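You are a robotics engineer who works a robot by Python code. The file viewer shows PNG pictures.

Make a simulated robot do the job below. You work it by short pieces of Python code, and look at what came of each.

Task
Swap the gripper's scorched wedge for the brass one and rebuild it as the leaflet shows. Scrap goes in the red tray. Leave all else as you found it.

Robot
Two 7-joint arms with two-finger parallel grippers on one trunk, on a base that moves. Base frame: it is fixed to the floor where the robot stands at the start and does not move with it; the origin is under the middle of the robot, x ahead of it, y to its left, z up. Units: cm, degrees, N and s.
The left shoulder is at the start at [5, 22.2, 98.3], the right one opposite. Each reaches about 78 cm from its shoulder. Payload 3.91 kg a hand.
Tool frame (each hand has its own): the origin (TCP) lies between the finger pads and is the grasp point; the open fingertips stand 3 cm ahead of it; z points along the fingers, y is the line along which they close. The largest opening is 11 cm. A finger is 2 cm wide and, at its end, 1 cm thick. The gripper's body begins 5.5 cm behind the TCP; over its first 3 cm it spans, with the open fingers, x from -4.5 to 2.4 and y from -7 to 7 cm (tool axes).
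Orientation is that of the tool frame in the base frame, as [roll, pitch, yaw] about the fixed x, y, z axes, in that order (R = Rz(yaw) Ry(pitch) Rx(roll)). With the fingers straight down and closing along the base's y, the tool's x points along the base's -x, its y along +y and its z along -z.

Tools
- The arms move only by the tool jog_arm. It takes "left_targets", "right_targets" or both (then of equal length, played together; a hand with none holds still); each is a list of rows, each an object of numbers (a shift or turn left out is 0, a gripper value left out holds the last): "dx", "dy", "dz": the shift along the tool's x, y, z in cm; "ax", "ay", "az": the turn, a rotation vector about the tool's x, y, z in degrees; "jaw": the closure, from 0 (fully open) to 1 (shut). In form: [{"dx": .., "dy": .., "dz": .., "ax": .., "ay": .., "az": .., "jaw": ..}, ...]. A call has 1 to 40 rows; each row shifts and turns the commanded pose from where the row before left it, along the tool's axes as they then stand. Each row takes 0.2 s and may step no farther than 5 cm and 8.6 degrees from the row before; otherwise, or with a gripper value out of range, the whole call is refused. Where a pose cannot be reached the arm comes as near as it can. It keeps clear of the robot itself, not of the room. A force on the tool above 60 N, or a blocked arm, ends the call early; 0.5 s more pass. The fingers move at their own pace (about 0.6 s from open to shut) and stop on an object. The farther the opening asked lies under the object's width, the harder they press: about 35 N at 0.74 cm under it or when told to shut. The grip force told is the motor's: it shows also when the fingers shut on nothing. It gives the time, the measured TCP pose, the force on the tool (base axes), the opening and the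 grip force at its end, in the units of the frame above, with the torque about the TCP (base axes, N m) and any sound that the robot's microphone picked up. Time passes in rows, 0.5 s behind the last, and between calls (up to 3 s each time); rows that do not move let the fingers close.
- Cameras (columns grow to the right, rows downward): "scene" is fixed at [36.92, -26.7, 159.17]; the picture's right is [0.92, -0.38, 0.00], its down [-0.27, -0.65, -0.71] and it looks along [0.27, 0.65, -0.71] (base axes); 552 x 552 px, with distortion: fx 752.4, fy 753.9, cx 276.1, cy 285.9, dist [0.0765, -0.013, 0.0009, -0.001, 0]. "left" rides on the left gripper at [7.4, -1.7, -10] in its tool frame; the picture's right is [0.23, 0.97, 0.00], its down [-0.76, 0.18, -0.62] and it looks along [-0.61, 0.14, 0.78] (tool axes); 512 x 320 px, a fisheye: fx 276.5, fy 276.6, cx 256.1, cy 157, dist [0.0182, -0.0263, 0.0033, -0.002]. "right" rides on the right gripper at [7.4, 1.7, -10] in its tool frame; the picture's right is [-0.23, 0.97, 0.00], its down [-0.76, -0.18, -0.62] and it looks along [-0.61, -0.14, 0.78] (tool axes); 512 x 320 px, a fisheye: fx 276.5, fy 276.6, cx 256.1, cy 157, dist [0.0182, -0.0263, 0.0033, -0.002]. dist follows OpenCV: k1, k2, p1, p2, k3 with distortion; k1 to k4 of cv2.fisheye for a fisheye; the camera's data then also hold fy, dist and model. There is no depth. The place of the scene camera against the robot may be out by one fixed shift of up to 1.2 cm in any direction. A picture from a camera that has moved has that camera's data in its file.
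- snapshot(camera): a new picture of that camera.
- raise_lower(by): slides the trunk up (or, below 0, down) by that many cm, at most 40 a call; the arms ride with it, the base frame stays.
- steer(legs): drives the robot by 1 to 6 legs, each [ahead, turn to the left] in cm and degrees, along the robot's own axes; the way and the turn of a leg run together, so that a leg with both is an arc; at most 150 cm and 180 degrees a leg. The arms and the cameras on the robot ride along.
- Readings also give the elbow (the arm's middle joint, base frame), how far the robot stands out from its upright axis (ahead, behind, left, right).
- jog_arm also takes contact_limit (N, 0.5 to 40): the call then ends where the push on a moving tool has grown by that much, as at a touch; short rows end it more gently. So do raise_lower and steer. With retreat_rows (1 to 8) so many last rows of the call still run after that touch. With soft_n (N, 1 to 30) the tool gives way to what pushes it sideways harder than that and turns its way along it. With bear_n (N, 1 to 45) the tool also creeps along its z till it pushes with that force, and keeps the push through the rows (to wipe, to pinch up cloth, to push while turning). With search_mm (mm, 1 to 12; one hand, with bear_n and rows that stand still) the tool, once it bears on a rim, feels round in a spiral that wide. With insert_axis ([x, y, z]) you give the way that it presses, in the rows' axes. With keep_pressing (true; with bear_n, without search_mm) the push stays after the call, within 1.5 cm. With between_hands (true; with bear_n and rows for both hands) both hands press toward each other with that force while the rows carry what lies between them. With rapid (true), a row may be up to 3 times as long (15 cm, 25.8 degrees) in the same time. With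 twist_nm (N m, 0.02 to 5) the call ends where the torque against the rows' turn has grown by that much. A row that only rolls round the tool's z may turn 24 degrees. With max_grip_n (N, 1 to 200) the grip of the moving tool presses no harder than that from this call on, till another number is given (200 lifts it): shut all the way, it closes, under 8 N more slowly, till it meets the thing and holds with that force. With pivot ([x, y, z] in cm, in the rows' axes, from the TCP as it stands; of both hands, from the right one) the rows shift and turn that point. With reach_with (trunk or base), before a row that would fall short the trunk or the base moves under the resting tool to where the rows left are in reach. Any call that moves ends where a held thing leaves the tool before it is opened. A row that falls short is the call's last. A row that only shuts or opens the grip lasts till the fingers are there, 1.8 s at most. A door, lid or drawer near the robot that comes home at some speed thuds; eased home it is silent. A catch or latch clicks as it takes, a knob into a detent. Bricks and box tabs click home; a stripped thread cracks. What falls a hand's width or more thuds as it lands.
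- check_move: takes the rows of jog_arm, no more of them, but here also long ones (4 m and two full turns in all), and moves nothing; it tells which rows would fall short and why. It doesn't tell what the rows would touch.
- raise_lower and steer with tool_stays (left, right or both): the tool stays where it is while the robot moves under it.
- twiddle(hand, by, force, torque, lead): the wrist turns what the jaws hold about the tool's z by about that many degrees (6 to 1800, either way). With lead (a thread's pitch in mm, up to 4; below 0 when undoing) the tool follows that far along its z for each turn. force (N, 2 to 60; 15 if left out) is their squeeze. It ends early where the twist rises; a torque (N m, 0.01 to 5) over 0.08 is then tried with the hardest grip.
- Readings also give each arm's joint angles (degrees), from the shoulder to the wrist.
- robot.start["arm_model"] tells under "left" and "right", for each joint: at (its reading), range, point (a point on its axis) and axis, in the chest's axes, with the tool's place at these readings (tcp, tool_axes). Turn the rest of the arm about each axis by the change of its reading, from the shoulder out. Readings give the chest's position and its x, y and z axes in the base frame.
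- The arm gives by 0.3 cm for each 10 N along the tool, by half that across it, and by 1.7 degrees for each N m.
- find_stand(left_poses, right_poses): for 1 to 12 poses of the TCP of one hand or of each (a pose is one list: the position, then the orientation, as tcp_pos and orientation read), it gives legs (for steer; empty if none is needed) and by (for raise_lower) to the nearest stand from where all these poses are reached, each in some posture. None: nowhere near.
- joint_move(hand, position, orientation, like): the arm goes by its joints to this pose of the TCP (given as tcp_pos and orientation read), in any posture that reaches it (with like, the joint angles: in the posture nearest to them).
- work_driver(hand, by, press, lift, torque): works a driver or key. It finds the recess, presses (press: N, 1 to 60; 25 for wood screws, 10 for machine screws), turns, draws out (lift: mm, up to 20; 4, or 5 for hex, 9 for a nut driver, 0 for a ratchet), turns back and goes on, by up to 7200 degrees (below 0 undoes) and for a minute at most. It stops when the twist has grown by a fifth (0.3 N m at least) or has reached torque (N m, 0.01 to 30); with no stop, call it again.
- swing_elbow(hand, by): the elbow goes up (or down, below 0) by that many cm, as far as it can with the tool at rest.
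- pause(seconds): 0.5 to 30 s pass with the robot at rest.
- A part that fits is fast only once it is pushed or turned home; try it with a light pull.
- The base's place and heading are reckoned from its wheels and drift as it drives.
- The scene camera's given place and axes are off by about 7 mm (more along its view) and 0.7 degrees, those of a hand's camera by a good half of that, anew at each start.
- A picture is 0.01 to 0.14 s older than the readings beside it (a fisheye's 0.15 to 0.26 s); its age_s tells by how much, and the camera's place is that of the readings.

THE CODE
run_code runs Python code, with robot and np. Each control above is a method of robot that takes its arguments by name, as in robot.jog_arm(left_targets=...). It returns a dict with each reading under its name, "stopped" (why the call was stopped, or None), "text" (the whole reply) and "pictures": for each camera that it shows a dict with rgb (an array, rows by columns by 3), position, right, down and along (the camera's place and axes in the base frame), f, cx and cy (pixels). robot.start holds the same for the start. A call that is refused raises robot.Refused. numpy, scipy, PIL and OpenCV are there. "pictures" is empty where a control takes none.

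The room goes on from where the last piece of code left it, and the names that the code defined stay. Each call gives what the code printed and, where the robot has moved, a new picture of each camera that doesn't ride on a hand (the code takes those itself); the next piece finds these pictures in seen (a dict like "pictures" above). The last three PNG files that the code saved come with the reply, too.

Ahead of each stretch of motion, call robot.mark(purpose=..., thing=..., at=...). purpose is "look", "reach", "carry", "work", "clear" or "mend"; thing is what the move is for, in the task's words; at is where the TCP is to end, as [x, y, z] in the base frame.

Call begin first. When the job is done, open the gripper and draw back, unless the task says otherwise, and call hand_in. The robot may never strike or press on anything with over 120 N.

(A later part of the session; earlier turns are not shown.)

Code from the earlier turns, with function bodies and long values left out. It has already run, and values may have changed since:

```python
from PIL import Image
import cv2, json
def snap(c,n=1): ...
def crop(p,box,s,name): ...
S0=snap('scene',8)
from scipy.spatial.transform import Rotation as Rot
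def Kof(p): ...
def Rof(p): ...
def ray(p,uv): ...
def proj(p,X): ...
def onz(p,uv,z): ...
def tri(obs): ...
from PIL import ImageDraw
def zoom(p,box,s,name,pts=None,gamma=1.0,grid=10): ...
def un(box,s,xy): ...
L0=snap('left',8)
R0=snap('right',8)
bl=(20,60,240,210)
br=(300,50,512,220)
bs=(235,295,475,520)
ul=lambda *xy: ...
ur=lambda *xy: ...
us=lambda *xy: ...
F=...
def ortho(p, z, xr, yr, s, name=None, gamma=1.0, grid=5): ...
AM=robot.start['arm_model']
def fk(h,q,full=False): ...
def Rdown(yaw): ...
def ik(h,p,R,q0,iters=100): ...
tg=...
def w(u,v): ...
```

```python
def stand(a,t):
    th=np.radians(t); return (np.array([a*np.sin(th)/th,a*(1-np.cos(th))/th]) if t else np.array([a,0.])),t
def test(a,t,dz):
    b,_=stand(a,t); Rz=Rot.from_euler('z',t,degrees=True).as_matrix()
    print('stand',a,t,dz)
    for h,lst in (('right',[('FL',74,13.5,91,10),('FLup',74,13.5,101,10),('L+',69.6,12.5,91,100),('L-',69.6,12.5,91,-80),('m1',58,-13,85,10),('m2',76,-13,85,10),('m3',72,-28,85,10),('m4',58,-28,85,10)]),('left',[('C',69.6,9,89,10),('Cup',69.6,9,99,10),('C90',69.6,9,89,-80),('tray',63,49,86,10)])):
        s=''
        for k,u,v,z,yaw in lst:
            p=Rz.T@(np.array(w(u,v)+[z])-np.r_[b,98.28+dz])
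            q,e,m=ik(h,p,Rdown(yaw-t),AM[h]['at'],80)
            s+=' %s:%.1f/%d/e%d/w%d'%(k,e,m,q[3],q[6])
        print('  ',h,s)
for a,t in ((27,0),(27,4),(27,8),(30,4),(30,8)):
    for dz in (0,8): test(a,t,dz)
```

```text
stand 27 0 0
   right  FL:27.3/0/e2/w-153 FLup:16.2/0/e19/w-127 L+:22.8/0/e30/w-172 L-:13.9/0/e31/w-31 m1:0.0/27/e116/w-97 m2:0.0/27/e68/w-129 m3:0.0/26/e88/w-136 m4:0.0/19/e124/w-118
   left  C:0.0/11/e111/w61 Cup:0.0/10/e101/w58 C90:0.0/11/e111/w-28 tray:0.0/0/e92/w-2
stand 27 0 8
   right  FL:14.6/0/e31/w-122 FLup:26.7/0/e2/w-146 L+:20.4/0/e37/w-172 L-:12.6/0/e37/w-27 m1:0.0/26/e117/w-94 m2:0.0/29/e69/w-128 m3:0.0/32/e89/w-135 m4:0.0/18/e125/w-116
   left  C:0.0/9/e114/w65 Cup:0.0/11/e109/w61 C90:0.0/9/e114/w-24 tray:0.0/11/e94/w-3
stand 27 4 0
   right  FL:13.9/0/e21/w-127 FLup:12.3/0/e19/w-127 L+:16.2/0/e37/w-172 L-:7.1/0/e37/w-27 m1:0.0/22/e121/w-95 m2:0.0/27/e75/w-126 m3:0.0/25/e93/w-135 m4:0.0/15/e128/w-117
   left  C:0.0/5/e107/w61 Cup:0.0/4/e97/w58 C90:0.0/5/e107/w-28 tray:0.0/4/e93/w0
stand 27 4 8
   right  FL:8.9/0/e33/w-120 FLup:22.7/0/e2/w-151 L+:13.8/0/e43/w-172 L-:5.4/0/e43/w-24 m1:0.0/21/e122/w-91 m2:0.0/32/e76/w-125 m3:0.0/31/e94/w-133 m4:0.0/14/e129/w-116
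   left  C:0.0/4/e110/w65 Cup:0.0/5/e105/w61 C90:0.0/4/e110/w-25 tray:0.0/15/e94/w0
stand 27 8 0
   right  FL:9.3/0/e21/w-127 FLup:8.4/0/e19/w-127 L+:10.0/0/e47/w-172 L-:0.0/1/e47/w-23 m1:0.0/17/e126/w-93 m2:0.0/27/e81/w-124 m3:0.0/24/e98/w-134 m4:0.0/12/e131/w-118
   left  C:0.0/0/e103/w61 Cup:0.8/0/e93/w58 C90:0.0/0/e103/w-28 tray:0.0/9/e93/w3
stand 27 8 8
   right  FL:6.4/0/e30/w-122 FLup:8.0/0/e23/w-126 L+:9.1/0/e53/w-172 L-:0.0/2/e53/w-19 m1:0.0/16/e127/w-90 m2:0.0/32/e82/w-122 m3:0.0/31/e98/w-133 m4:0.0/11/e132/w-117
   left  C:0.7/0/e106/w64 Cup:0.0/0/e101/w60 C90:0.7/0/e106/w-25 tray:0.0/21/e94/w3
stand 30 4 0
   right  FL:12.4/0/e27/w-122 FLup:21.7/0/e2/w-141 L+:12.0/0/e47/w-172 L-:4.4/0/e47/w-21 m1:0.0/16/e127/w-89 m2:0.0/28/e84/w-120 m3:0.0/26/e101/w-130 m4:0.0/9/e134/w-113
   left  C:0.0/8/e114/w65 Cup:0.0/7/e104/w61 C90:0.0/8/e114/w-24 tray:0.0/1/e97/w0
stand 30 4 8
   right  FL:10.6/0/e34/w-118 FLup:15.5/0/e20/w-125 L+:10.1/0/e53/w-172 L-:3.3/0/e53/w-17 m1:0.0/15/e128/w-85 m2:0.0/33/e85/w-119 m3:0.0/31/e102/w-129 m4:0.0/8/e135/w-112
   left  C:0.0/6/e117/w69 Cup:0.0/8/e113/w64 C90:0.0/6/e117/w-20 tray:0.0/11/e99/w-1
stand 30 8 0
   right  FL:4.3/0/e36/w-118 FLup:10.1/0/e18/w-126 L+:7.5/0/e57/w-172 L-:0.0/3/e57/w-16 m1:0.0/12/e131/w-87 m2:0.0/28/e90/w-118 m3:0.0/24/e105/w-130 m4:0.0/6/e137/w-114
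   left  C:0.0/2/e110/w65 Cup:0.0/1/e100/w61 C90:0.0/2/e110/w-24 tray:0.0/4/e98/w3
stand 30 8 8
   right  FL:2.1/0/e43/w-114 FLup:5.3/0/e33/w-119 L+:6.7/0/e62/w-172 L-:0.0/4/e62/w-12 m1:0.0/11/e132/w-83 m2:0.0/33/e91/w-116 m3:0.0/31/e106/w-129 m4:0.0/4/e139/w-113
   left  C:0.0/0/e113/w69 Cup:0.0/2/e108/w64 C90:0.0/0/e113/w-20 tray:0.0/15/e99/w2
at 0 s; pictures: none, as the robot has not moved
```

```python
for a,t in ((28,11),(28,12.5),(30,12)):
    for dz in (6,10): test(a,t,dz)
b,t=stand(29,12); Rz=Rot.from_euler('z',t,degrees=True).as_matrix()
for q0 in ([127,19,83,75,58,115,113],[100,19,83,75,-58,115,0],[100,19,-83,75,58,115,0],[100,40,-83,75,120,-105,0],[100,40,-83,75,-58,105,0]):
  for k,u,v,z,yaw in [('C',69.6,9,89,10),('Cup',69.6,9,99,10),('tray',63,49,86,10)]:
    q,e,m=ik('left',Rz.T@(np.array(w(u,v)+[z])-np.r_[b,98.28+8]),Rdown(yaw-t),q0); print(q0,k,q.round(),round(e,2),round(m))
```

```text
stand 28 11 6
   right  FL:0.0/2/e43/w-115 FLup:2.7/0/e28/w-123 L+:7.1/0/e62/w-172 L-:0.0/9/e62/w-14 m1:0.0/11/e132/w-87 m2:0.0/31/e90/w-119 m3:0.0/28/e104/w-131 m4:0.0/6/e137/w-117
   left  C:2.4/0/e104/w65 Cup:2.1/0/e99/w61 C90:2.4/0/e104/w-24 tray:0.0/25/e96/w5
stand 28 11 10
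   right  FL:0.0/3/e45/w-114 FLup:0.0/0/e36/w-119 L+:7.0/0/e64/w-172 L-:0.0/9/e64/w-12 m1:0.0/12/e131/w-86 m2:0.0/34/e89/w-119 m3:0.0/32/e104/w-131 m4:0.0/7/e136/w-117
   left  C:3.1/0/e105/w67 Cup:2.0/0/e102/w63 C90:3.1/0/e105/w-22 tray:0.0/36/e96/w5
stand 28 12.5 6
   right  FL:0.0/6/e48/w-113 FLup:0.0/1/e35/w-120 L+:6.5/0/e66/w-172 L-:0.0/12/e66/w-12 m1:0.0/9/e134/w-86 m2:0.0/31/e92/w-118 m3:0.0/28/e106/w-132 m4:0.0/5/e138/w-118
   left  C:3.8/0/e103/w65 Cup:3.6/0/e97/w61 C90:3.8/0/e103/w-24 tray:0.0/35/e96/w5
stand 28 12.5 10
   right  FL:0.0/6/e49/w-112 FLup:0.0/4/e42/w-116 L+:6.4/0/e67/w-172 L-:0.0/12/e67/w-11 m1:0.0/10/e133/w-86 m2:0.0/34/e91/w-118 m3:0.0/32/e105/w-131 m4:0.0/6/e137/w-118
   left  C:4.6/0/e104/w66 Cup:3.4/0/e100/w63 C90:4.6/0/e104/w-23 tray:0.0/40/e95/w5
stand 30 12 6
   right  FL:0.0/7/e53/w-109 FLup:0.0/3/e42/w-115 L+:5.2/0/e70/w-172 L-:0.0/11/e69/w-9 m1:0.0/6/e137/w-82 m2:0.0/31/e96/w-115 m3:0.0/28/e110/w-129 m4:0.0/1/e142/w-116
   left  C:2.4/0/e108/w68 Cup:2.0/0/e102/w64 C90:2.4/0/e108/w-21 tray:0.0/19/e99/w6
stand 30 12 10
   right  FL:0.0/7/e55/w-107 FLup:0.0/5/e48/w-112 L+:5.1/0/e71/w-172 L-:0.0/12/e71/w-7 m1:0.0/7/e136/w-82 m2:0.0/34/e96/w-115 m3:0.0/32/e110/w-129 m4:0.0/2/e141/w-116
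   left  C:3.0/0/e109/w70 Cup:1.9/0/e105/w65 C90:3.0/0/e109/w-19 tray:0.0/26/e99/w5
[127, 19, 83, 75, 58, 115, 113] C [148. -23. 147. 120.  64.  52. 146.] 21.85 0
[127, 19, 83, 75, 58, 115, 113] Cup [159. -23. 147. 112.  53.  69. 153.] 18.35 0
[127, 19, 83, 75, 58, 115, 113] tray [103.  -4. 106.  98.  79.  74.  87.] 0.0 19
[100, 19, 83, 75, -58, 115, 0] C [ 41. -23.   6. 111. 109. 115. 142.] 23.96 0
[100, 19, 83, 75, -58, 115, 0] Cup [ 65. -23.  15. 107.  74. 115. 121.] 32.05 0
[100, 19, 83, 75, -58, 115, 0] tray [108.  -2. 111.  98.  73.  69.  89.] 0.0 21
[100, 19, -83, 75, 58, 115, 0] C [ 104.   32. -104.  106.  -80.   81. -109.] 0.0 34
[100, 19, -83, 75, 58, 115, 0] Cup [ 119.   30. -103.  102.  -66.   87. -114.] 0.0 28
[100, 19, -83, 75, 58, 115, 0] tray [  91.   90.  -93.   98.  -90.   88. -172.] 0.59 0
[100, 40, -83, 75, 120, -105, 0] C [101.  32. -99. 106.  98. -84.  71.] 0.0 31
[100, 40, -83, 75, 120, -105, 0] Cup [115.  31. -99. 102. 112. -90.  67.] 0.0 25
[100, 40, -83, 75, 120, -105, 0] tray [ 83.  90. -86.  98.  90. -88.   6.] 0.0 27
[100, 40, -83, 75, -58, 105, 0] C [ 100.   32.  -99.  106.  -83.   84. -109.] 0.0 31
[100, 40, -83, 75, -58, 105, 0] Cup [ 116.   31. -100.  102.  -67.   89. -113.] 0.0 26
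[100, 40, -83, 75, -58, 105, 0] tray [  79.   90.  -81.   98.  -90.   88. -172.] 0.59 0
at 0 s; pictures: none, as the robot has not moved
```

```python
LOG=[]
def show(r,h='right'):
    global last; last=r; LOG.append(r['text'])
    print('t',r.get('t'),'stopped',r['stopped'],'|',h,r[h+'_tcp_pos'],r[h+'_orientation'],'F',r[h+'_contact_force'],'T',r[h+'_wrist_torque'],'w',r[h+'_grip_width'],'g',r[h+'_grasp_force'],'q',r[h+'_joint angles'])
    known=('t:','left_','right_','trunk travel','robot x','stands out','chest ')
    ex=[l for l in r['text'].split('\n') if not l.startswith(known)]
    if ex: print('   ',' / '.join(ex))
robot.mark(purpose='reach',thing='bore gripper',at=[68.5,6.0,119.0])
r=robot.raise_lower(by=9); show(r)
r=robot.steer(legs=[[28.5,14]]); print(r['text']); last=r
L1=snap('left',6); R1=snap('right',6)
zoom(L1,(0,0,512,320),2,'l.png',grid=50); zoom(R1,(0,0,512,320),2,'r.png',grid=50)
```

```text
t 1.6 stopped None | right [39.69, -7.26, 119.1] [180.0, -0.2, 179.9] F [0.8, 0.4, -0.3] T [-0.01, -0.04, 0.02] w 11.0 g 0.1 q [127.4, 18.9, -83.3, 75.3, -57.7, 115.1, -113.9]
t: 3.9
left_tcp_pos: [60.96, 48.88, 117.88]
left_orientation: [180.0, 0.1, -165.8]
left_contact_force: [0.0, -1.0, 0.1]
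left_wrist_torque: [0.0, 0.02, 0.01]
left_grip_width: 10.99
left_grasp_force: 0.0
left_joint angles: [-25.6, 138.0, 41.1, 70.5, 129.4, -106.8, 14.4]
left_elbow: [33.62, 47.35, 127.58]
right_tcp_pos: [68.16, 6.21, 119.22]
right_orientation: [-180.0, -0.1, -166.0]
right_contact_force: [-0.7, -0.1, -0.2]
right_wrist_torque: [0.0, 0.0, 0.0]
right_grip_width: 11.0
right_grasp_force: 0.2
right_joint angles: [127.5, 18.7, -83.3, 75.1, -57.7, 115.2, -113.9]
right_elbow: [62.1, -18.61, 125.03]
trunk travel left (down, up): [-31.4, 16.8]
robot x, y, heading: [27.83, 3.64, 14.1]
stands out: [47.6, 29.3, 48.3, 36.4]
chest position: [27.88, 3.56, 107.25]
chest axes: [[0.9699, 0.2433, -0.0002], [-0.2433, 0.9699, 0.0], [0.0002, 0.0, 1.0]]
at 4 s; pictures: scene, l.png, r.png
```

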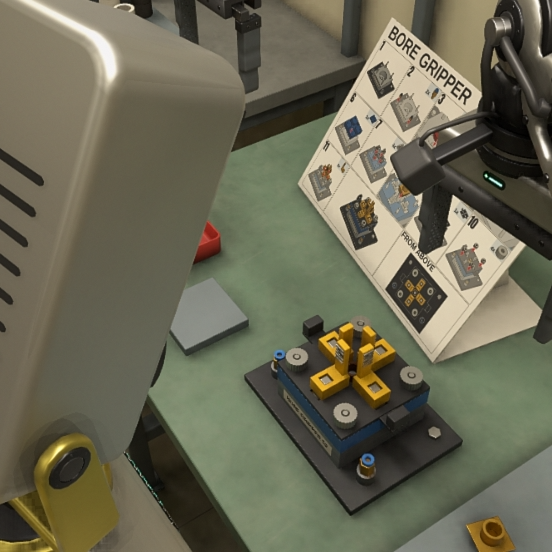

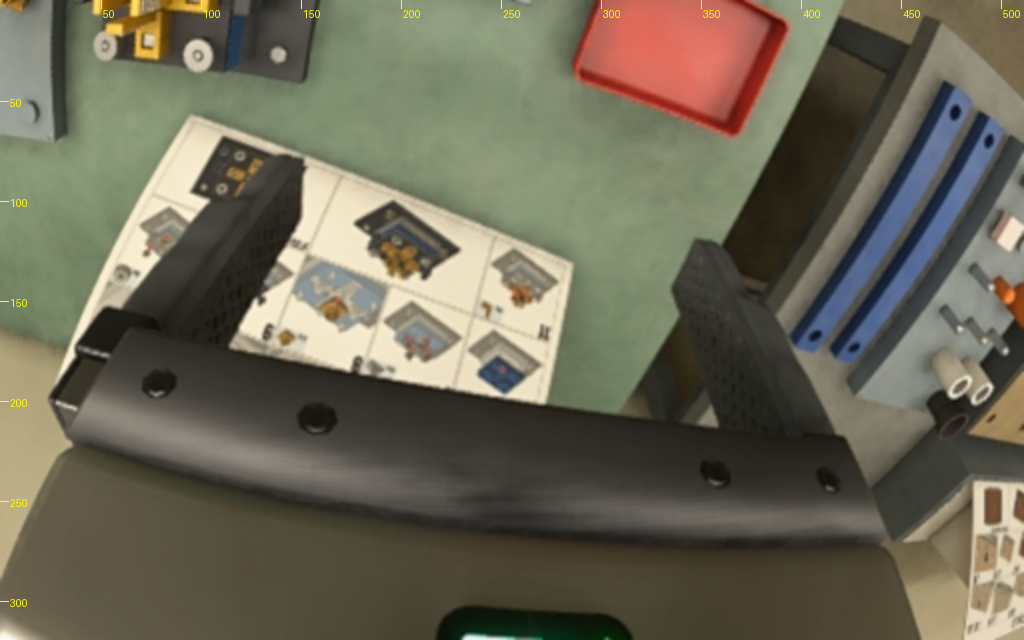

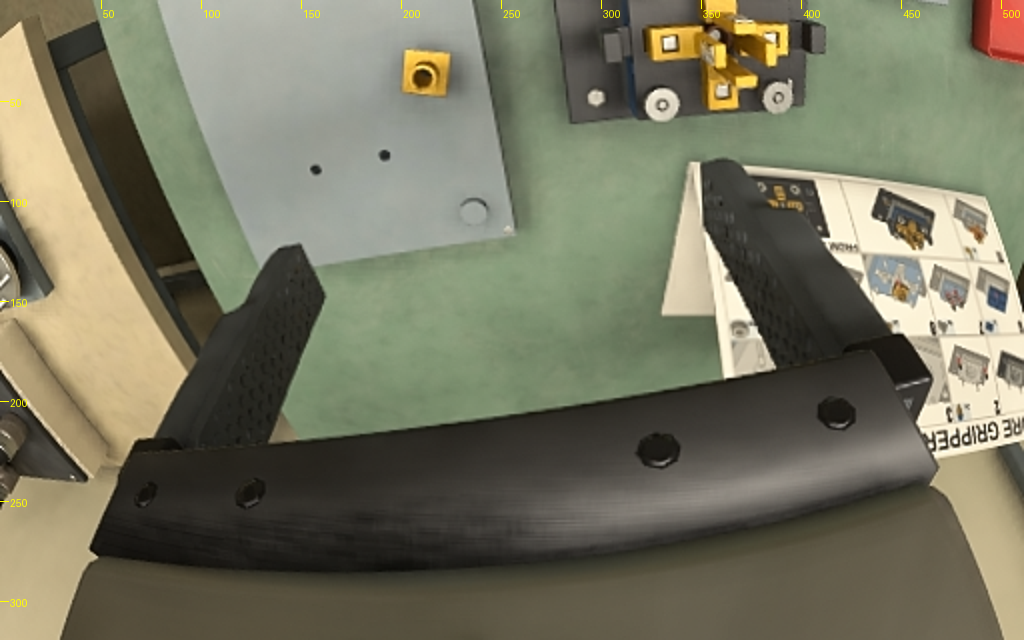

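```python
zoom(R1,(120,0,280,140),7,'a.png'); zoom(R1,(270,0,430,80),8,'b.png',gamma=.8); zoom(L1,(0,0,170,80),8,'c.png',gamma=.8)
```

```text
at 4 s; pictures: a.png, b.png, c.png
```

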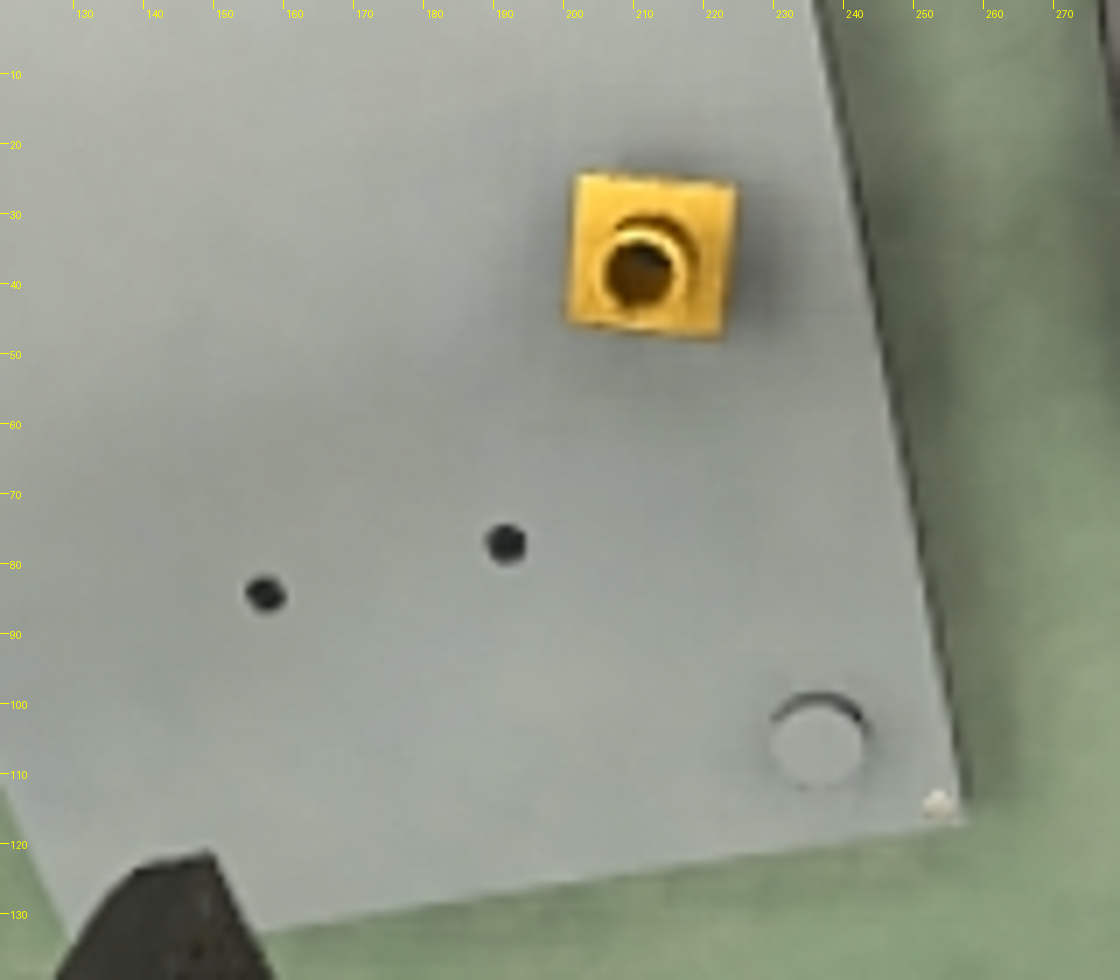

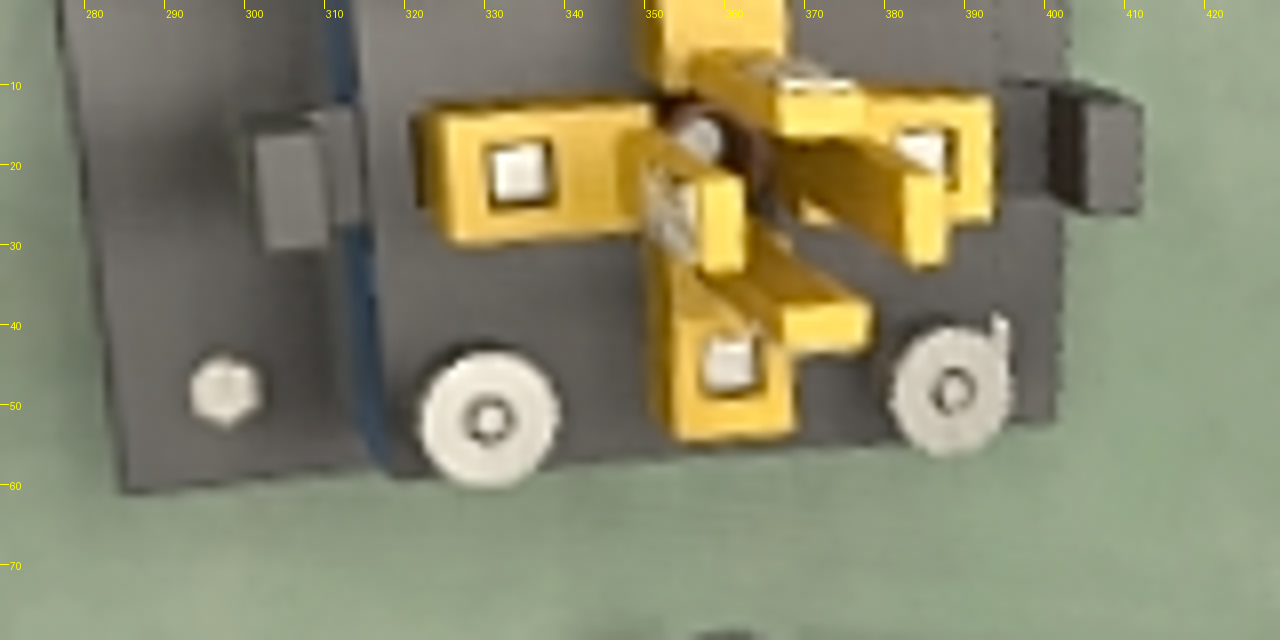

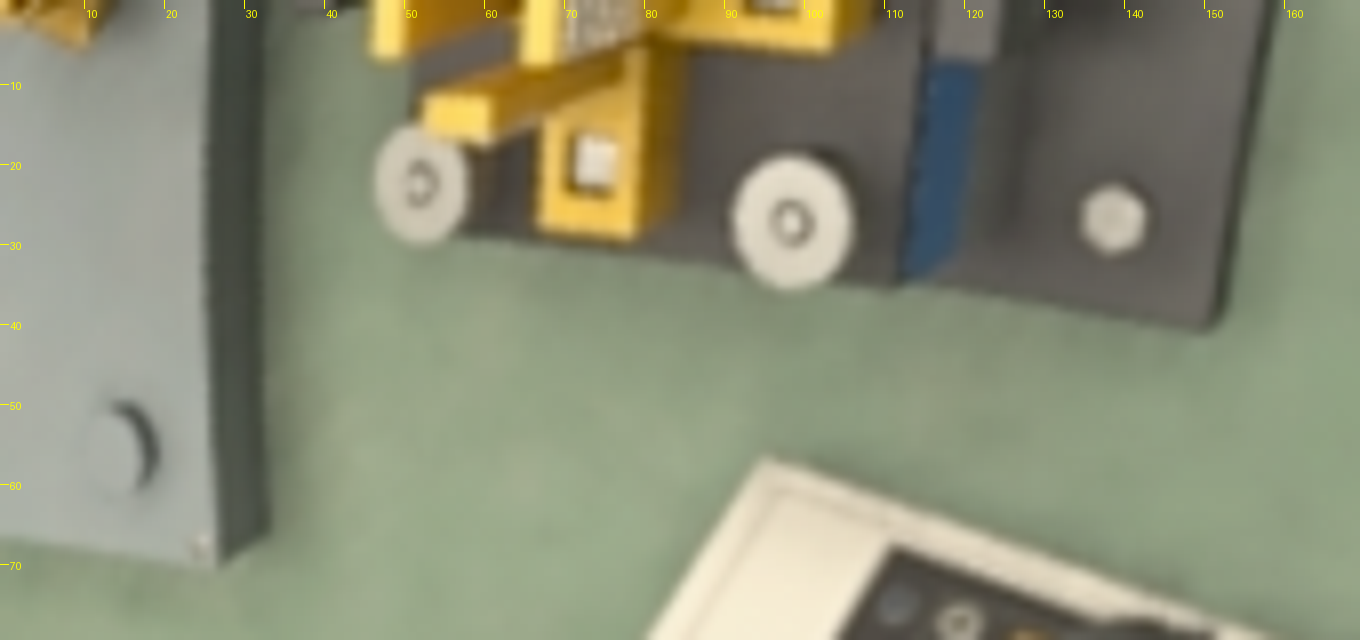

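```python
bb=(270,0,430,80); bc=(0,0,170,80); ba=(120,0,280,140)
ub=lambda *xy: un(bb,8,xy); uc=lambda *xy: un(bc,8,xy); ua=lambda *xy: un(ba,7,xy)
G={'nutFR':[(R1,ub(489,419)),(L1,uc(420,184)),(S0,us(881,400))],
'nutFL':[(R1,ub(952,391)),(L1,uc(792,222)),(S0,us(628,141))],
'pegF':[(R1,ub(729,365)),(L1,uc(594,162)),(S0,us(727,277))],
'pegR':[(R1,ub(520,172)),(S0,us(698,463))],
'pegL':[(R1,ub(921,152)),(R0,ur(985,682)),(L0,ul(793,684)),(S0,us(490,240))],
'hexR':[(R1,ub(225,391)),(S0,us(998,686))],
'postF':[(R1,ub(826,329)),(L1,uc(458,120)),(S0,us(671,180))],
'postN':[(R1,ub(822,116)),(R0,ur(1000,815)),(S0,us(542,248))],
'wedge':[(R1,ua(639,274)),(L0,ul(112,592)),(S0,un((440,480,552,552),8,(430,395)))],
'boardFL':[(R1,ua(938,803)),(L1,uc(200,547))],
'plateFR':[(R1,ub(122,492)),(S0,us(1137,728))],
}
def tw(p):
    a=np.radians(10); return np.array([p[0]*np.cos(a)+p[1]*np.sin(a),-p[0]*np.sin(a)+p[1]*np.cos(a)]+list(p[2:])).round(2)
for k,o in G.items():
    X,e=tri(o); print(k,X,tw(X),e, tri(o[:2])[0])
ortho(R1,82,(50,95),(-35,35),16,'a.png')
```

```text
nutFR [72.14 17.67 89.72] [74.11  4.87 89.72] [array([2.6, 0.8]), array([-1.5,  1.6]), array([-1.6,  4.3])] [72.18 17.43 89.02]
nutFL [70.41 27.02 89.82] [74.03 14.38 89.82] [array([2.6, 0.4]), array([-1.5,  2.1]), array([-1.2,  4.2])] [70.44 26.86 89.13]
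pegF [70.52 22.18 89.89] [73.3   9.6  89.89] [array([2.6, 0.6]), array([-1.6,  2. ]), array([-1.6,  4.3])] [70.53 21.99 89.2 ]
pegR [66.85 16.66 91.99] [68.73  4.8  91.99] [array([ 0.2, -0.2]), array([0.4, 0.1])] [66.85 16.66 91.99]
pegL [65.88 25.1  89.66] [69.24 13.28 89.66] [array([0.1, 0.5]), array([ 2.4, -1.3]), array([0.1, 4.3]), array([0., 7.])] [65.9  24.74 89.8 ]
hexR [73.31 12.95 84.84] [7.445e+01 2.000e-02 8.484e+01] [array([-0.3,  0.5]), array([-0.9, -0. ])] [73.31 12.95 84.84]
postF [68.48 21.89 94.63] [71.24  9.67 94.63] [array([2.6, 0.5]), array([-1.4,  1.8]), array([-1.1,  3.9])] [68.48 21.7  94.1 ]
postN [64.64 20.6  95.82] [67.24  9.06 95.82] [array([ 2.1, -0.2]), array([-0.8,  0.7]), array([0.1, 1.3])] [64.62 20.55 95.76]
wedge [71.41 -0.71 86.44] [ 70.2  -13.1   86.44] [array([1.2, 0.5]), array([-0.1,  2.6]), array([-3. ,  5.4])] [71.42 -1.05 85.82]
boardFL [87.49  5.88 82.22] [87.18 -9.4  82.22] [array([0. , 0.1]), array([ 0. , -0.1])] [87.49  5.88 82.22]
plateFR [75.84 10.99 84.39] [76.6  -2.35 84.39] [array([-0.4,  0.8]), array([-1.3,  0.1])] [75.84 10.99 84.39]
at 4 s; pictures: a.png
```

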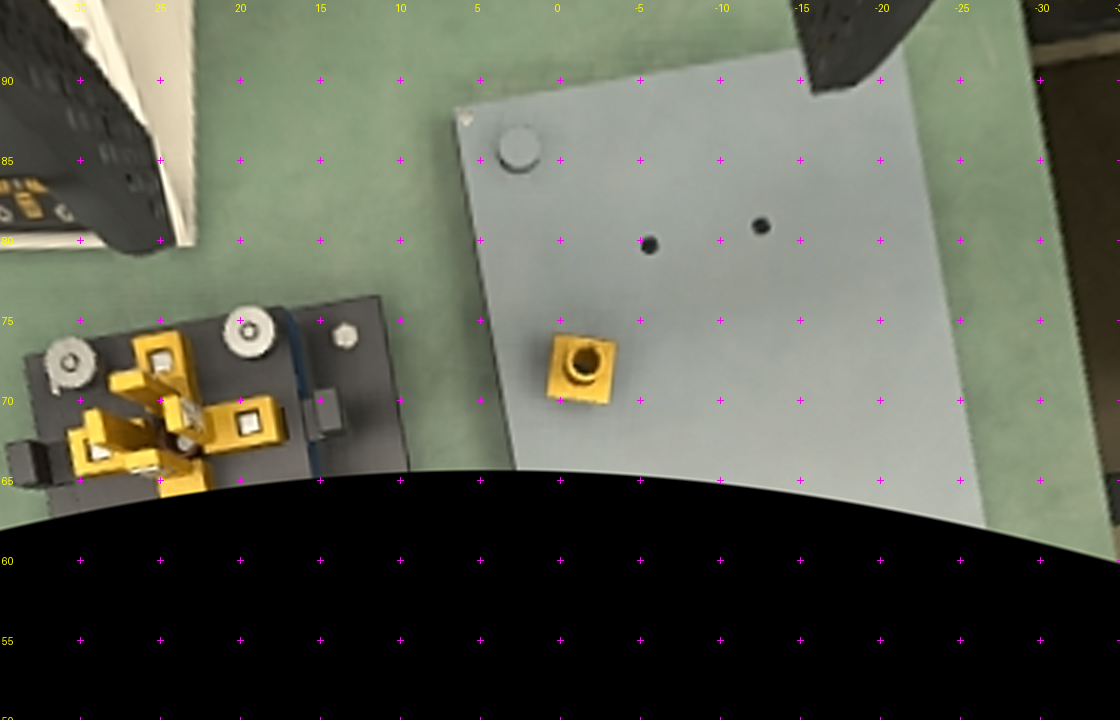

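```python
from scipy.spatial.transform import Slerp
TA=np.radians(10)
def W(u,v,z): return np.array([u*np.cos(TA)-v*np.sin(TA),u*np.sin(TA)+v*np.cos(TA),z])
def RT(yaw=0): return Rdown(10+yaw)
def pose(r,h='right'): return np.array(r[h+'_tcp_pos'],float),Rot.from_euler('xyz',r[h+'_orientation'],degrees=True).as_matrix()
CMD={h:pose(last,h) for h in ('left','right')}
JAW={'left':0.,'right':0.}
def jawof(wd): return float(np.clip(1-wd/11.,0,1))
def rows_from(h,poses,jaws=None):
    p,R=CMD[h]; rows=[]
    for i,(q,Q) in enumerate(poses):
        d=R.T@(q-p); a=Rot.from_matrix(R.T@Q).as_rotvec(degrees=True)
        row=dict(dx=d[0],dy=d[1],dz=d[2],ax=a[0],ay=a[1],az=a[2])
        if jaws is not None and jaws[i] is not None: row['jaw']=jaws[i]
        rows.append({k:round(float(v),4) for k,v in row.items()}); p,R=q,Q
    return rows
def plan(h,wps,vmax=3.6,wmax=8.2,blend=2.5,acc=1.1,vend=None):
    # wps: list of (p,R); corners rounded, eased start and end
    P=[CMD[h][0]]+[np.array(x[0],float) for x in wps]; Rs=[CMD[h][1]]+[x[1] for x in wps]
    n=len(P); L=[max(np.linalg.norm(P[i+1]-P[i]),np.degrees(Rot.from_matrix(Rs[i].T@Rs[i+1]).magnitude())*vmax/wmax,1e-3) for i in range(n-1)]
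    S=np.r_[0,np.cumsum(L)]; sl=Slerp(S,Rot.from_matrix(Rs))
    lin=lambda s: np.array([np.interp(s,S,[p[k] for p in P]) for k in range(3)])
    def at(s):
        for i in range(1,n-1):
            b=min(blend,L[i-1]/2,L[i]/2)
            if abs(s-S[i])<b:
                t=(s-S[i]+b)/(2*b); return (1-t)**2*lin(S[i]-b)+2*t*(1-t)*P[i]+t*t*lin(S[i]+b)
        return lin(s)
    N=1
    while True:
        v=np.minimum(vmax,np.minimum(acc*(np.arange(N)+.7),(acc*.7)*(np.arange(N)[::-1]+.5)))
        if v.sum()>=S[-1]: break
        N+=1
    ss=np.minimum(np.cumsum(v)*S[-1]/v.sum(),S[-1])
    return [(at(s),sl(s).as_matrix()) for s in ss],ss/S[-1]
def send(h,poses,jaws=None,quiet=False,**kw):
    global last
    rows=rows_from(h,poses,jaws)
    r=robot.jog_arm(**{h+'_targets':rows},**kw); last=r
    if r['stopped'] or any(k in kw for k in ('bear_n','soft_n')): CMD[h]=(pose(r,h)[0],poses[-1][1])
    else: CMD[h]=(np.array(poses[-1][0]),poses[-1][1])
    if jaws is not None:
        js=[j for j in jaws if j is not None]
        if js: JAW[h]=js[-1]
    show(r,h); p,R=pose(r,h)
    print('    at(uvz)',tw(p),'read-cmd',(tw(p)-tw(CMD[h][0])).round(2),Rot.from_matrix(R@CMD[h][1].T).as_rotvec(degrees=True).round(2))
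    return r
def go(wps,h='right',width=None,wspan=(0,.8),check=True,pl={},**kw):
    poses,f=plan(h,wps,**pl); jaws=None
    if width is not None:
        j0,j1=JAW[h],jawof(width); jaws=[j0+(j1-j0)*float(np.clip((x-wspan[0])/(wspan[1]-wspan[0]),0,1)) for x in f]
    if check:
        c=robot.check_move(**{h+'_targets':rows_from(h,poses,jaws)})
        print('check:',c['text'][:300])
    return send(h,poses,jaws,**kw)
VIEWS={}
def view(name,h='right',n=6):
    p=snap(h,n); p['tool']=pose(last,h); p['cmd']=CMD[h]; p['width']=last[h+'_grip_width']; VIEWS[name]=p; return p
R1['tool']=pose(last,'right'); L1['tool']=pose(last,'left'); R0['tool']=pose(robot.start,'right'); L0['tool']=pose(robot.start,'left')
poses,f=plan('right',[(W(65.4,9.5,104),RT(0))])
print(len(poses),robot.check_move(right_targets=rows_from('right',poses))['text'])
robot.mark(purpose='reach',thing='near jaw of the gripper',at=W(65.4,9.5,104).round(1).tolist())
go([(W(65.4,9.5,104),RT(0))],width=4.2,check=False)
V=view('a1'); zoom(V,(0,0,512,320),2,'r.png',grid=50); zoom(V,(150,0,370,150),6,'a.png',gamma=.8)
```

```text
10 every row is in reach
t 6.4 stopped None | right [62.9, 20.7, 103.94] [-179.9, 0.1, -170.2] F [-0.3, -0.1, 0.4] T [-0.01, 0.01, 0.04] w 4.19 g 0.0 q [122.5, -1.4, -98.7, 79.2, -56.5, 87.9, -98.3]
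    right joints allow a turn about the tool's z of: [260.0, -80.0]
    at(uvz) [ 65.54   9.46 103.94] read-cmd [ 0.14 -0.04 -0.06] [-0.08 -0.12 -0.2 ]
at 6 s; pictures: scene, r.png, a.png
```

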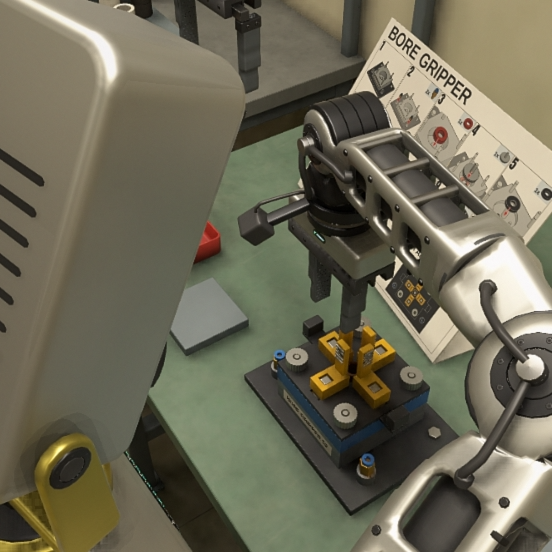

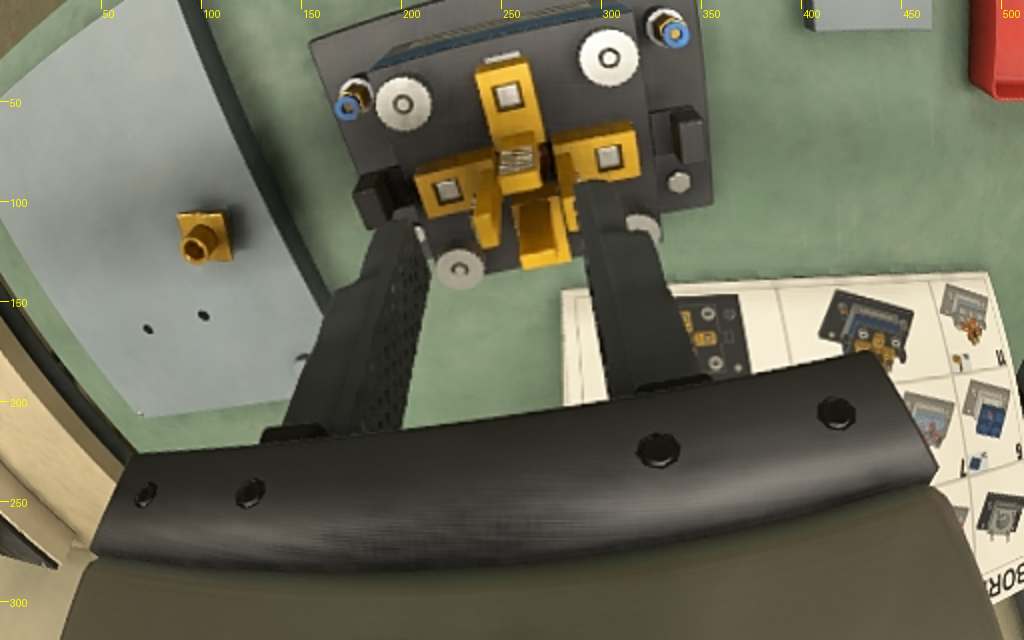

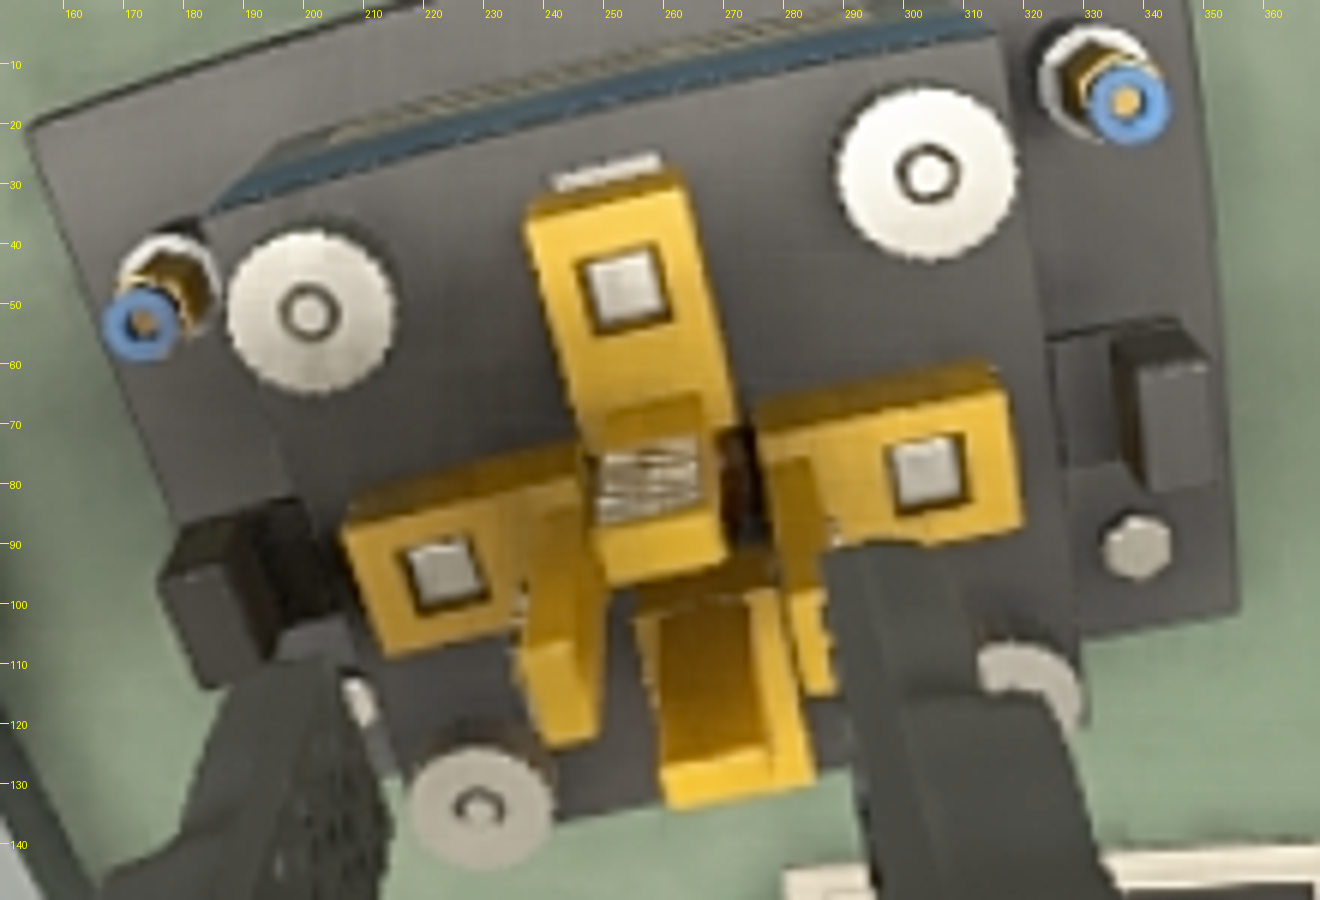

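```python
def toolpts(p,X):
    t,R=p['tool']; return proj(p,np.array(X,float)@R.T+t)
def tipc(wd): return [[sx,sy*(wd/2+o),3] for sx in(1,-1) for sy in (1,-1) for o in (0,1)]
V=VIEWS['a1']
zoom(V,(150,80,350,220),7,'a.png',pts=toolpts(V,tipc(4.19)),gamma=.55)
zoom(R1,(100,60,420,230),4,'b.png',pts=toolpts(R1,tipc(11)),gamma=.55)
zoom(V,(50,90,170,215),8,'c.png')
t,R=V['tool']; print(R.T@(V['position']-t),Rof(V)@R)
t,R=R1['tool']; print(R.T@(R1['position']-t),Rof(R1)@R)
```

```text
[  7.19720801   1.80712407 -10.03574608] [[-0.22688932  0.97391992 -0.00110358]
 [-0.76120995 -0.17804193 -0.62358679]
 [-0.60752008 -0.14064512  0.78175335]]
[  7.33596134   1.64946394 -10.0872117 ] [[-2.28184897e-01  9.73617789e-01  2.33726089e-04]
 [-7.60927539e-01 -1.78187329e-01 -6.23889859e-01]
 [-6.07388618e-01 -1.42540092e-01  7.81512245e-01]]
at 6 s; pictures: a.png, b.png, c.png
```

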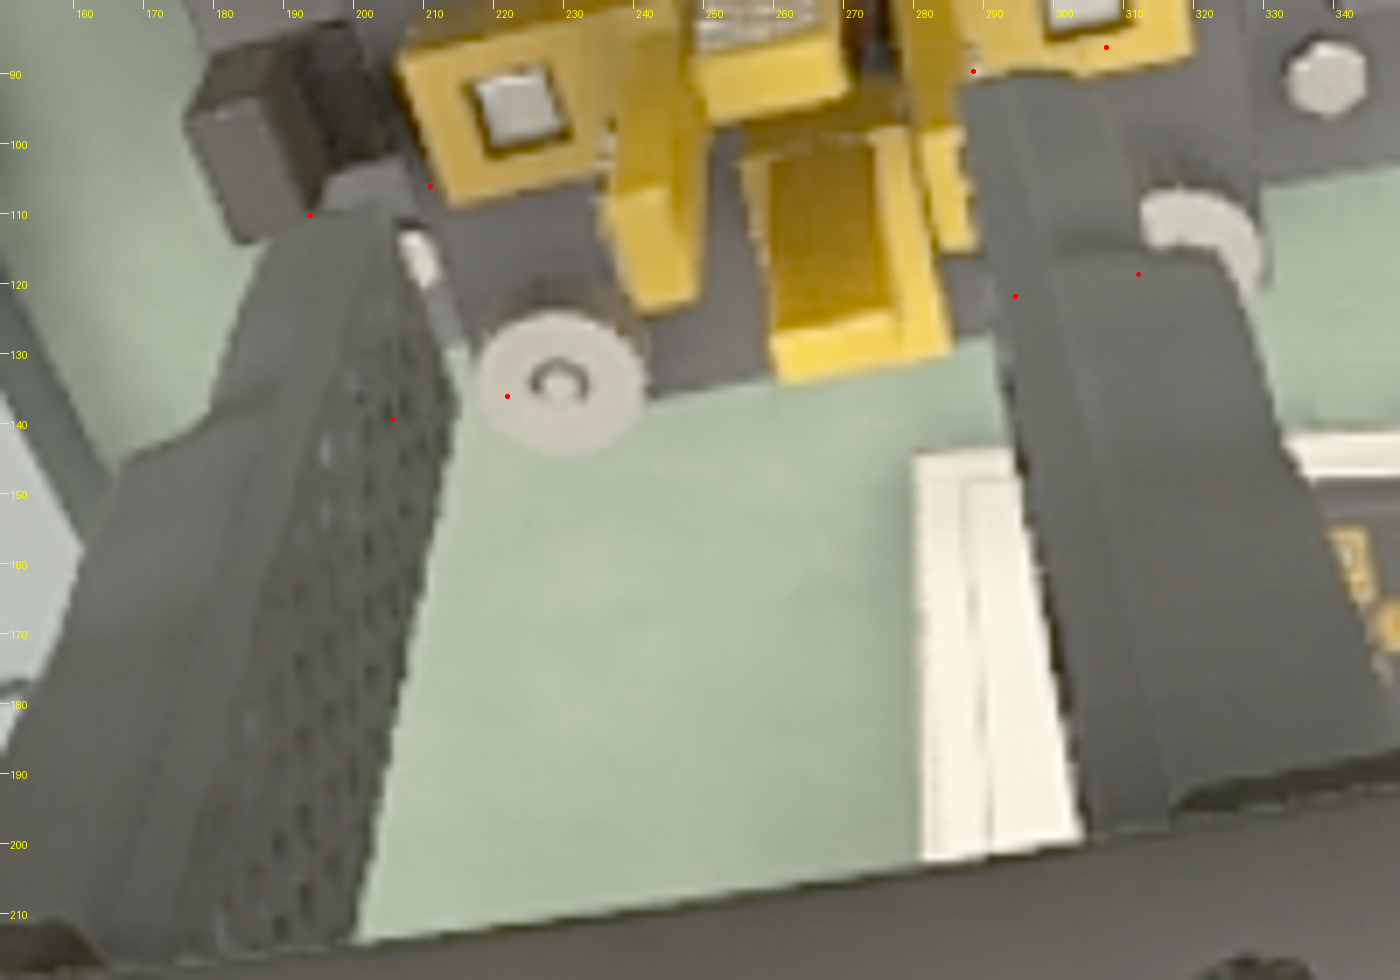

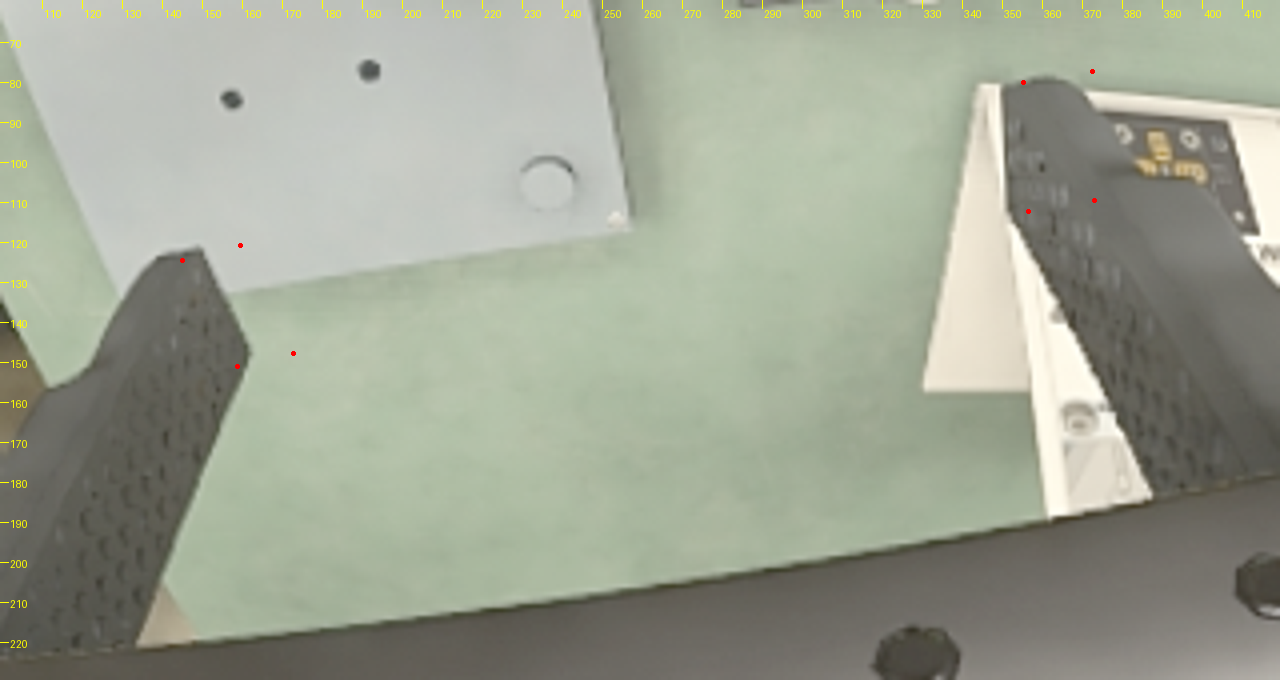

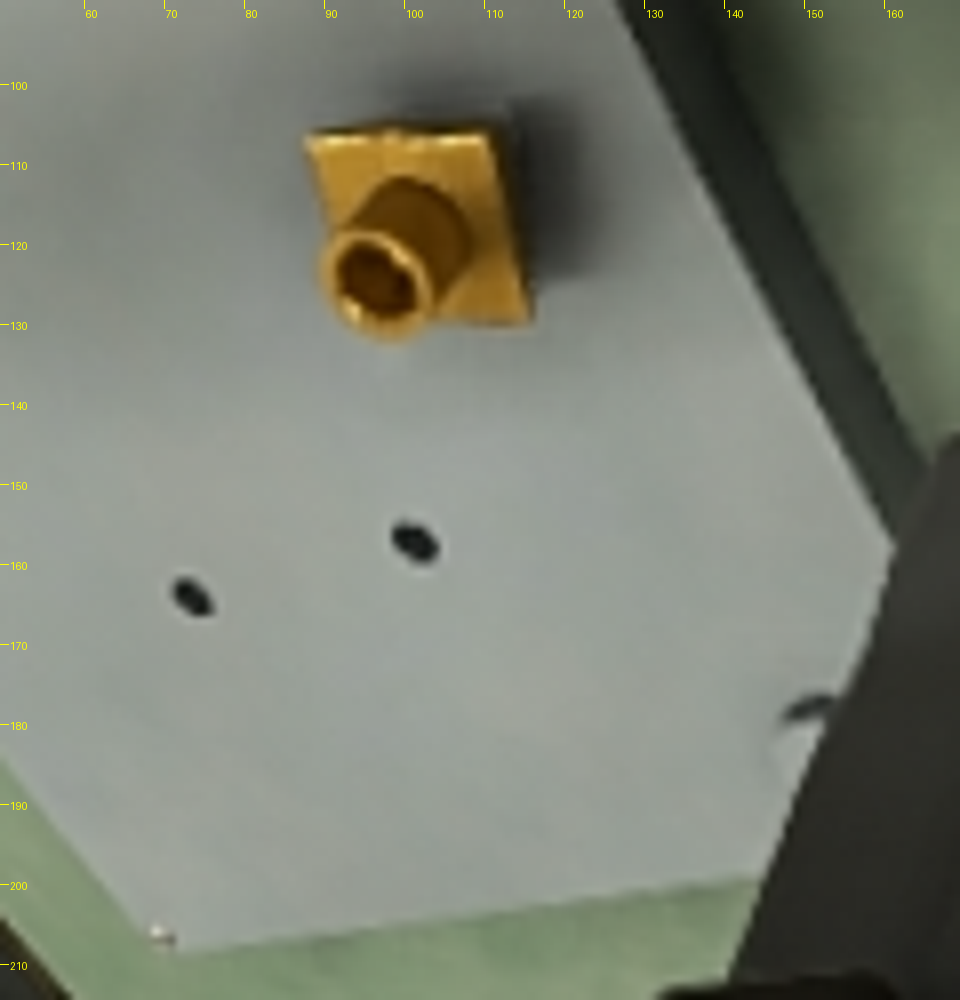

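```python
r=robot.snapshot(camera='right'); print([k for k in r if k!='pictures']); print(r['text'][:300]); print(r['pictures']['right']['position'],VIEWS['a1']['position'])
CN={'right':(np.array([7.4,1.7,-10.]),Rof(dict(right=[-.228,.9736,0],down=[-.7611,-.1782,-.6236],along=[-.6072,-.1422,.7817]))),
    'left':(np.array([7.4,-1.7,-10.]),Rof(dict(right=[.228,.9736,0],down=[-.7611,.1782,-.6236],along=[-.6072,.1422,.7817])))}
def tool_from_cam(p,h):
    c,Rc=CN[h]; R=Rof(p).T@Rc; return p['position']-R@c,R
for nm,p,h in (('R0',R0,'right'),('R1',R1,'right'),('a1',VIEWS['a1'],'right'),('L0',L0,'left'),('L1',L1,'left')):
    t,R=tool_from_cam(p,h); print(nm,(t-p['tool'][0]).round(2),Rot.from_matrix(R@p['tool'][1].T).as_rotvec(degrees=True).round(2))
zoom(R1,(125,105,185,165),12,'a.png',gamma=.55,grid=5);zoom(R1,(335,65,395,125),12,'b.png',gamma=.55,grid=5)
a=zoom(V,(180,95,230,145),12,'c.png',gamma=.45,grid=5); b=zoom(V,(275,80,325,130),12,'c.png',gamma=.45,grid=5)
Image.fromarray(np.hstack([a,b])).save('c.png')
```

```text
['stopped', 'text', 'taken']
taken
[ 55.48  21.27 113.96] [ 55.48  21.27 113.96]
R0 [ 0.18 -0.11  0.03] [-0.02 -0.09 -0.02]
R1 [ 0.08 -0.04  0.09] [-0.01 -0.02 -0.01]
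a1 [0.18 0.16 0.04] [ 0.06 -0.    0.07]
L0 [ 0.21 -0.16 -0.16] [-0.02  0.15 -0.06]
L1 [ 0.09 -0.17 -0.13] [-0.07  0.22 -0.13]
at 6 s; pictures: a.png, b.png, c.png
```

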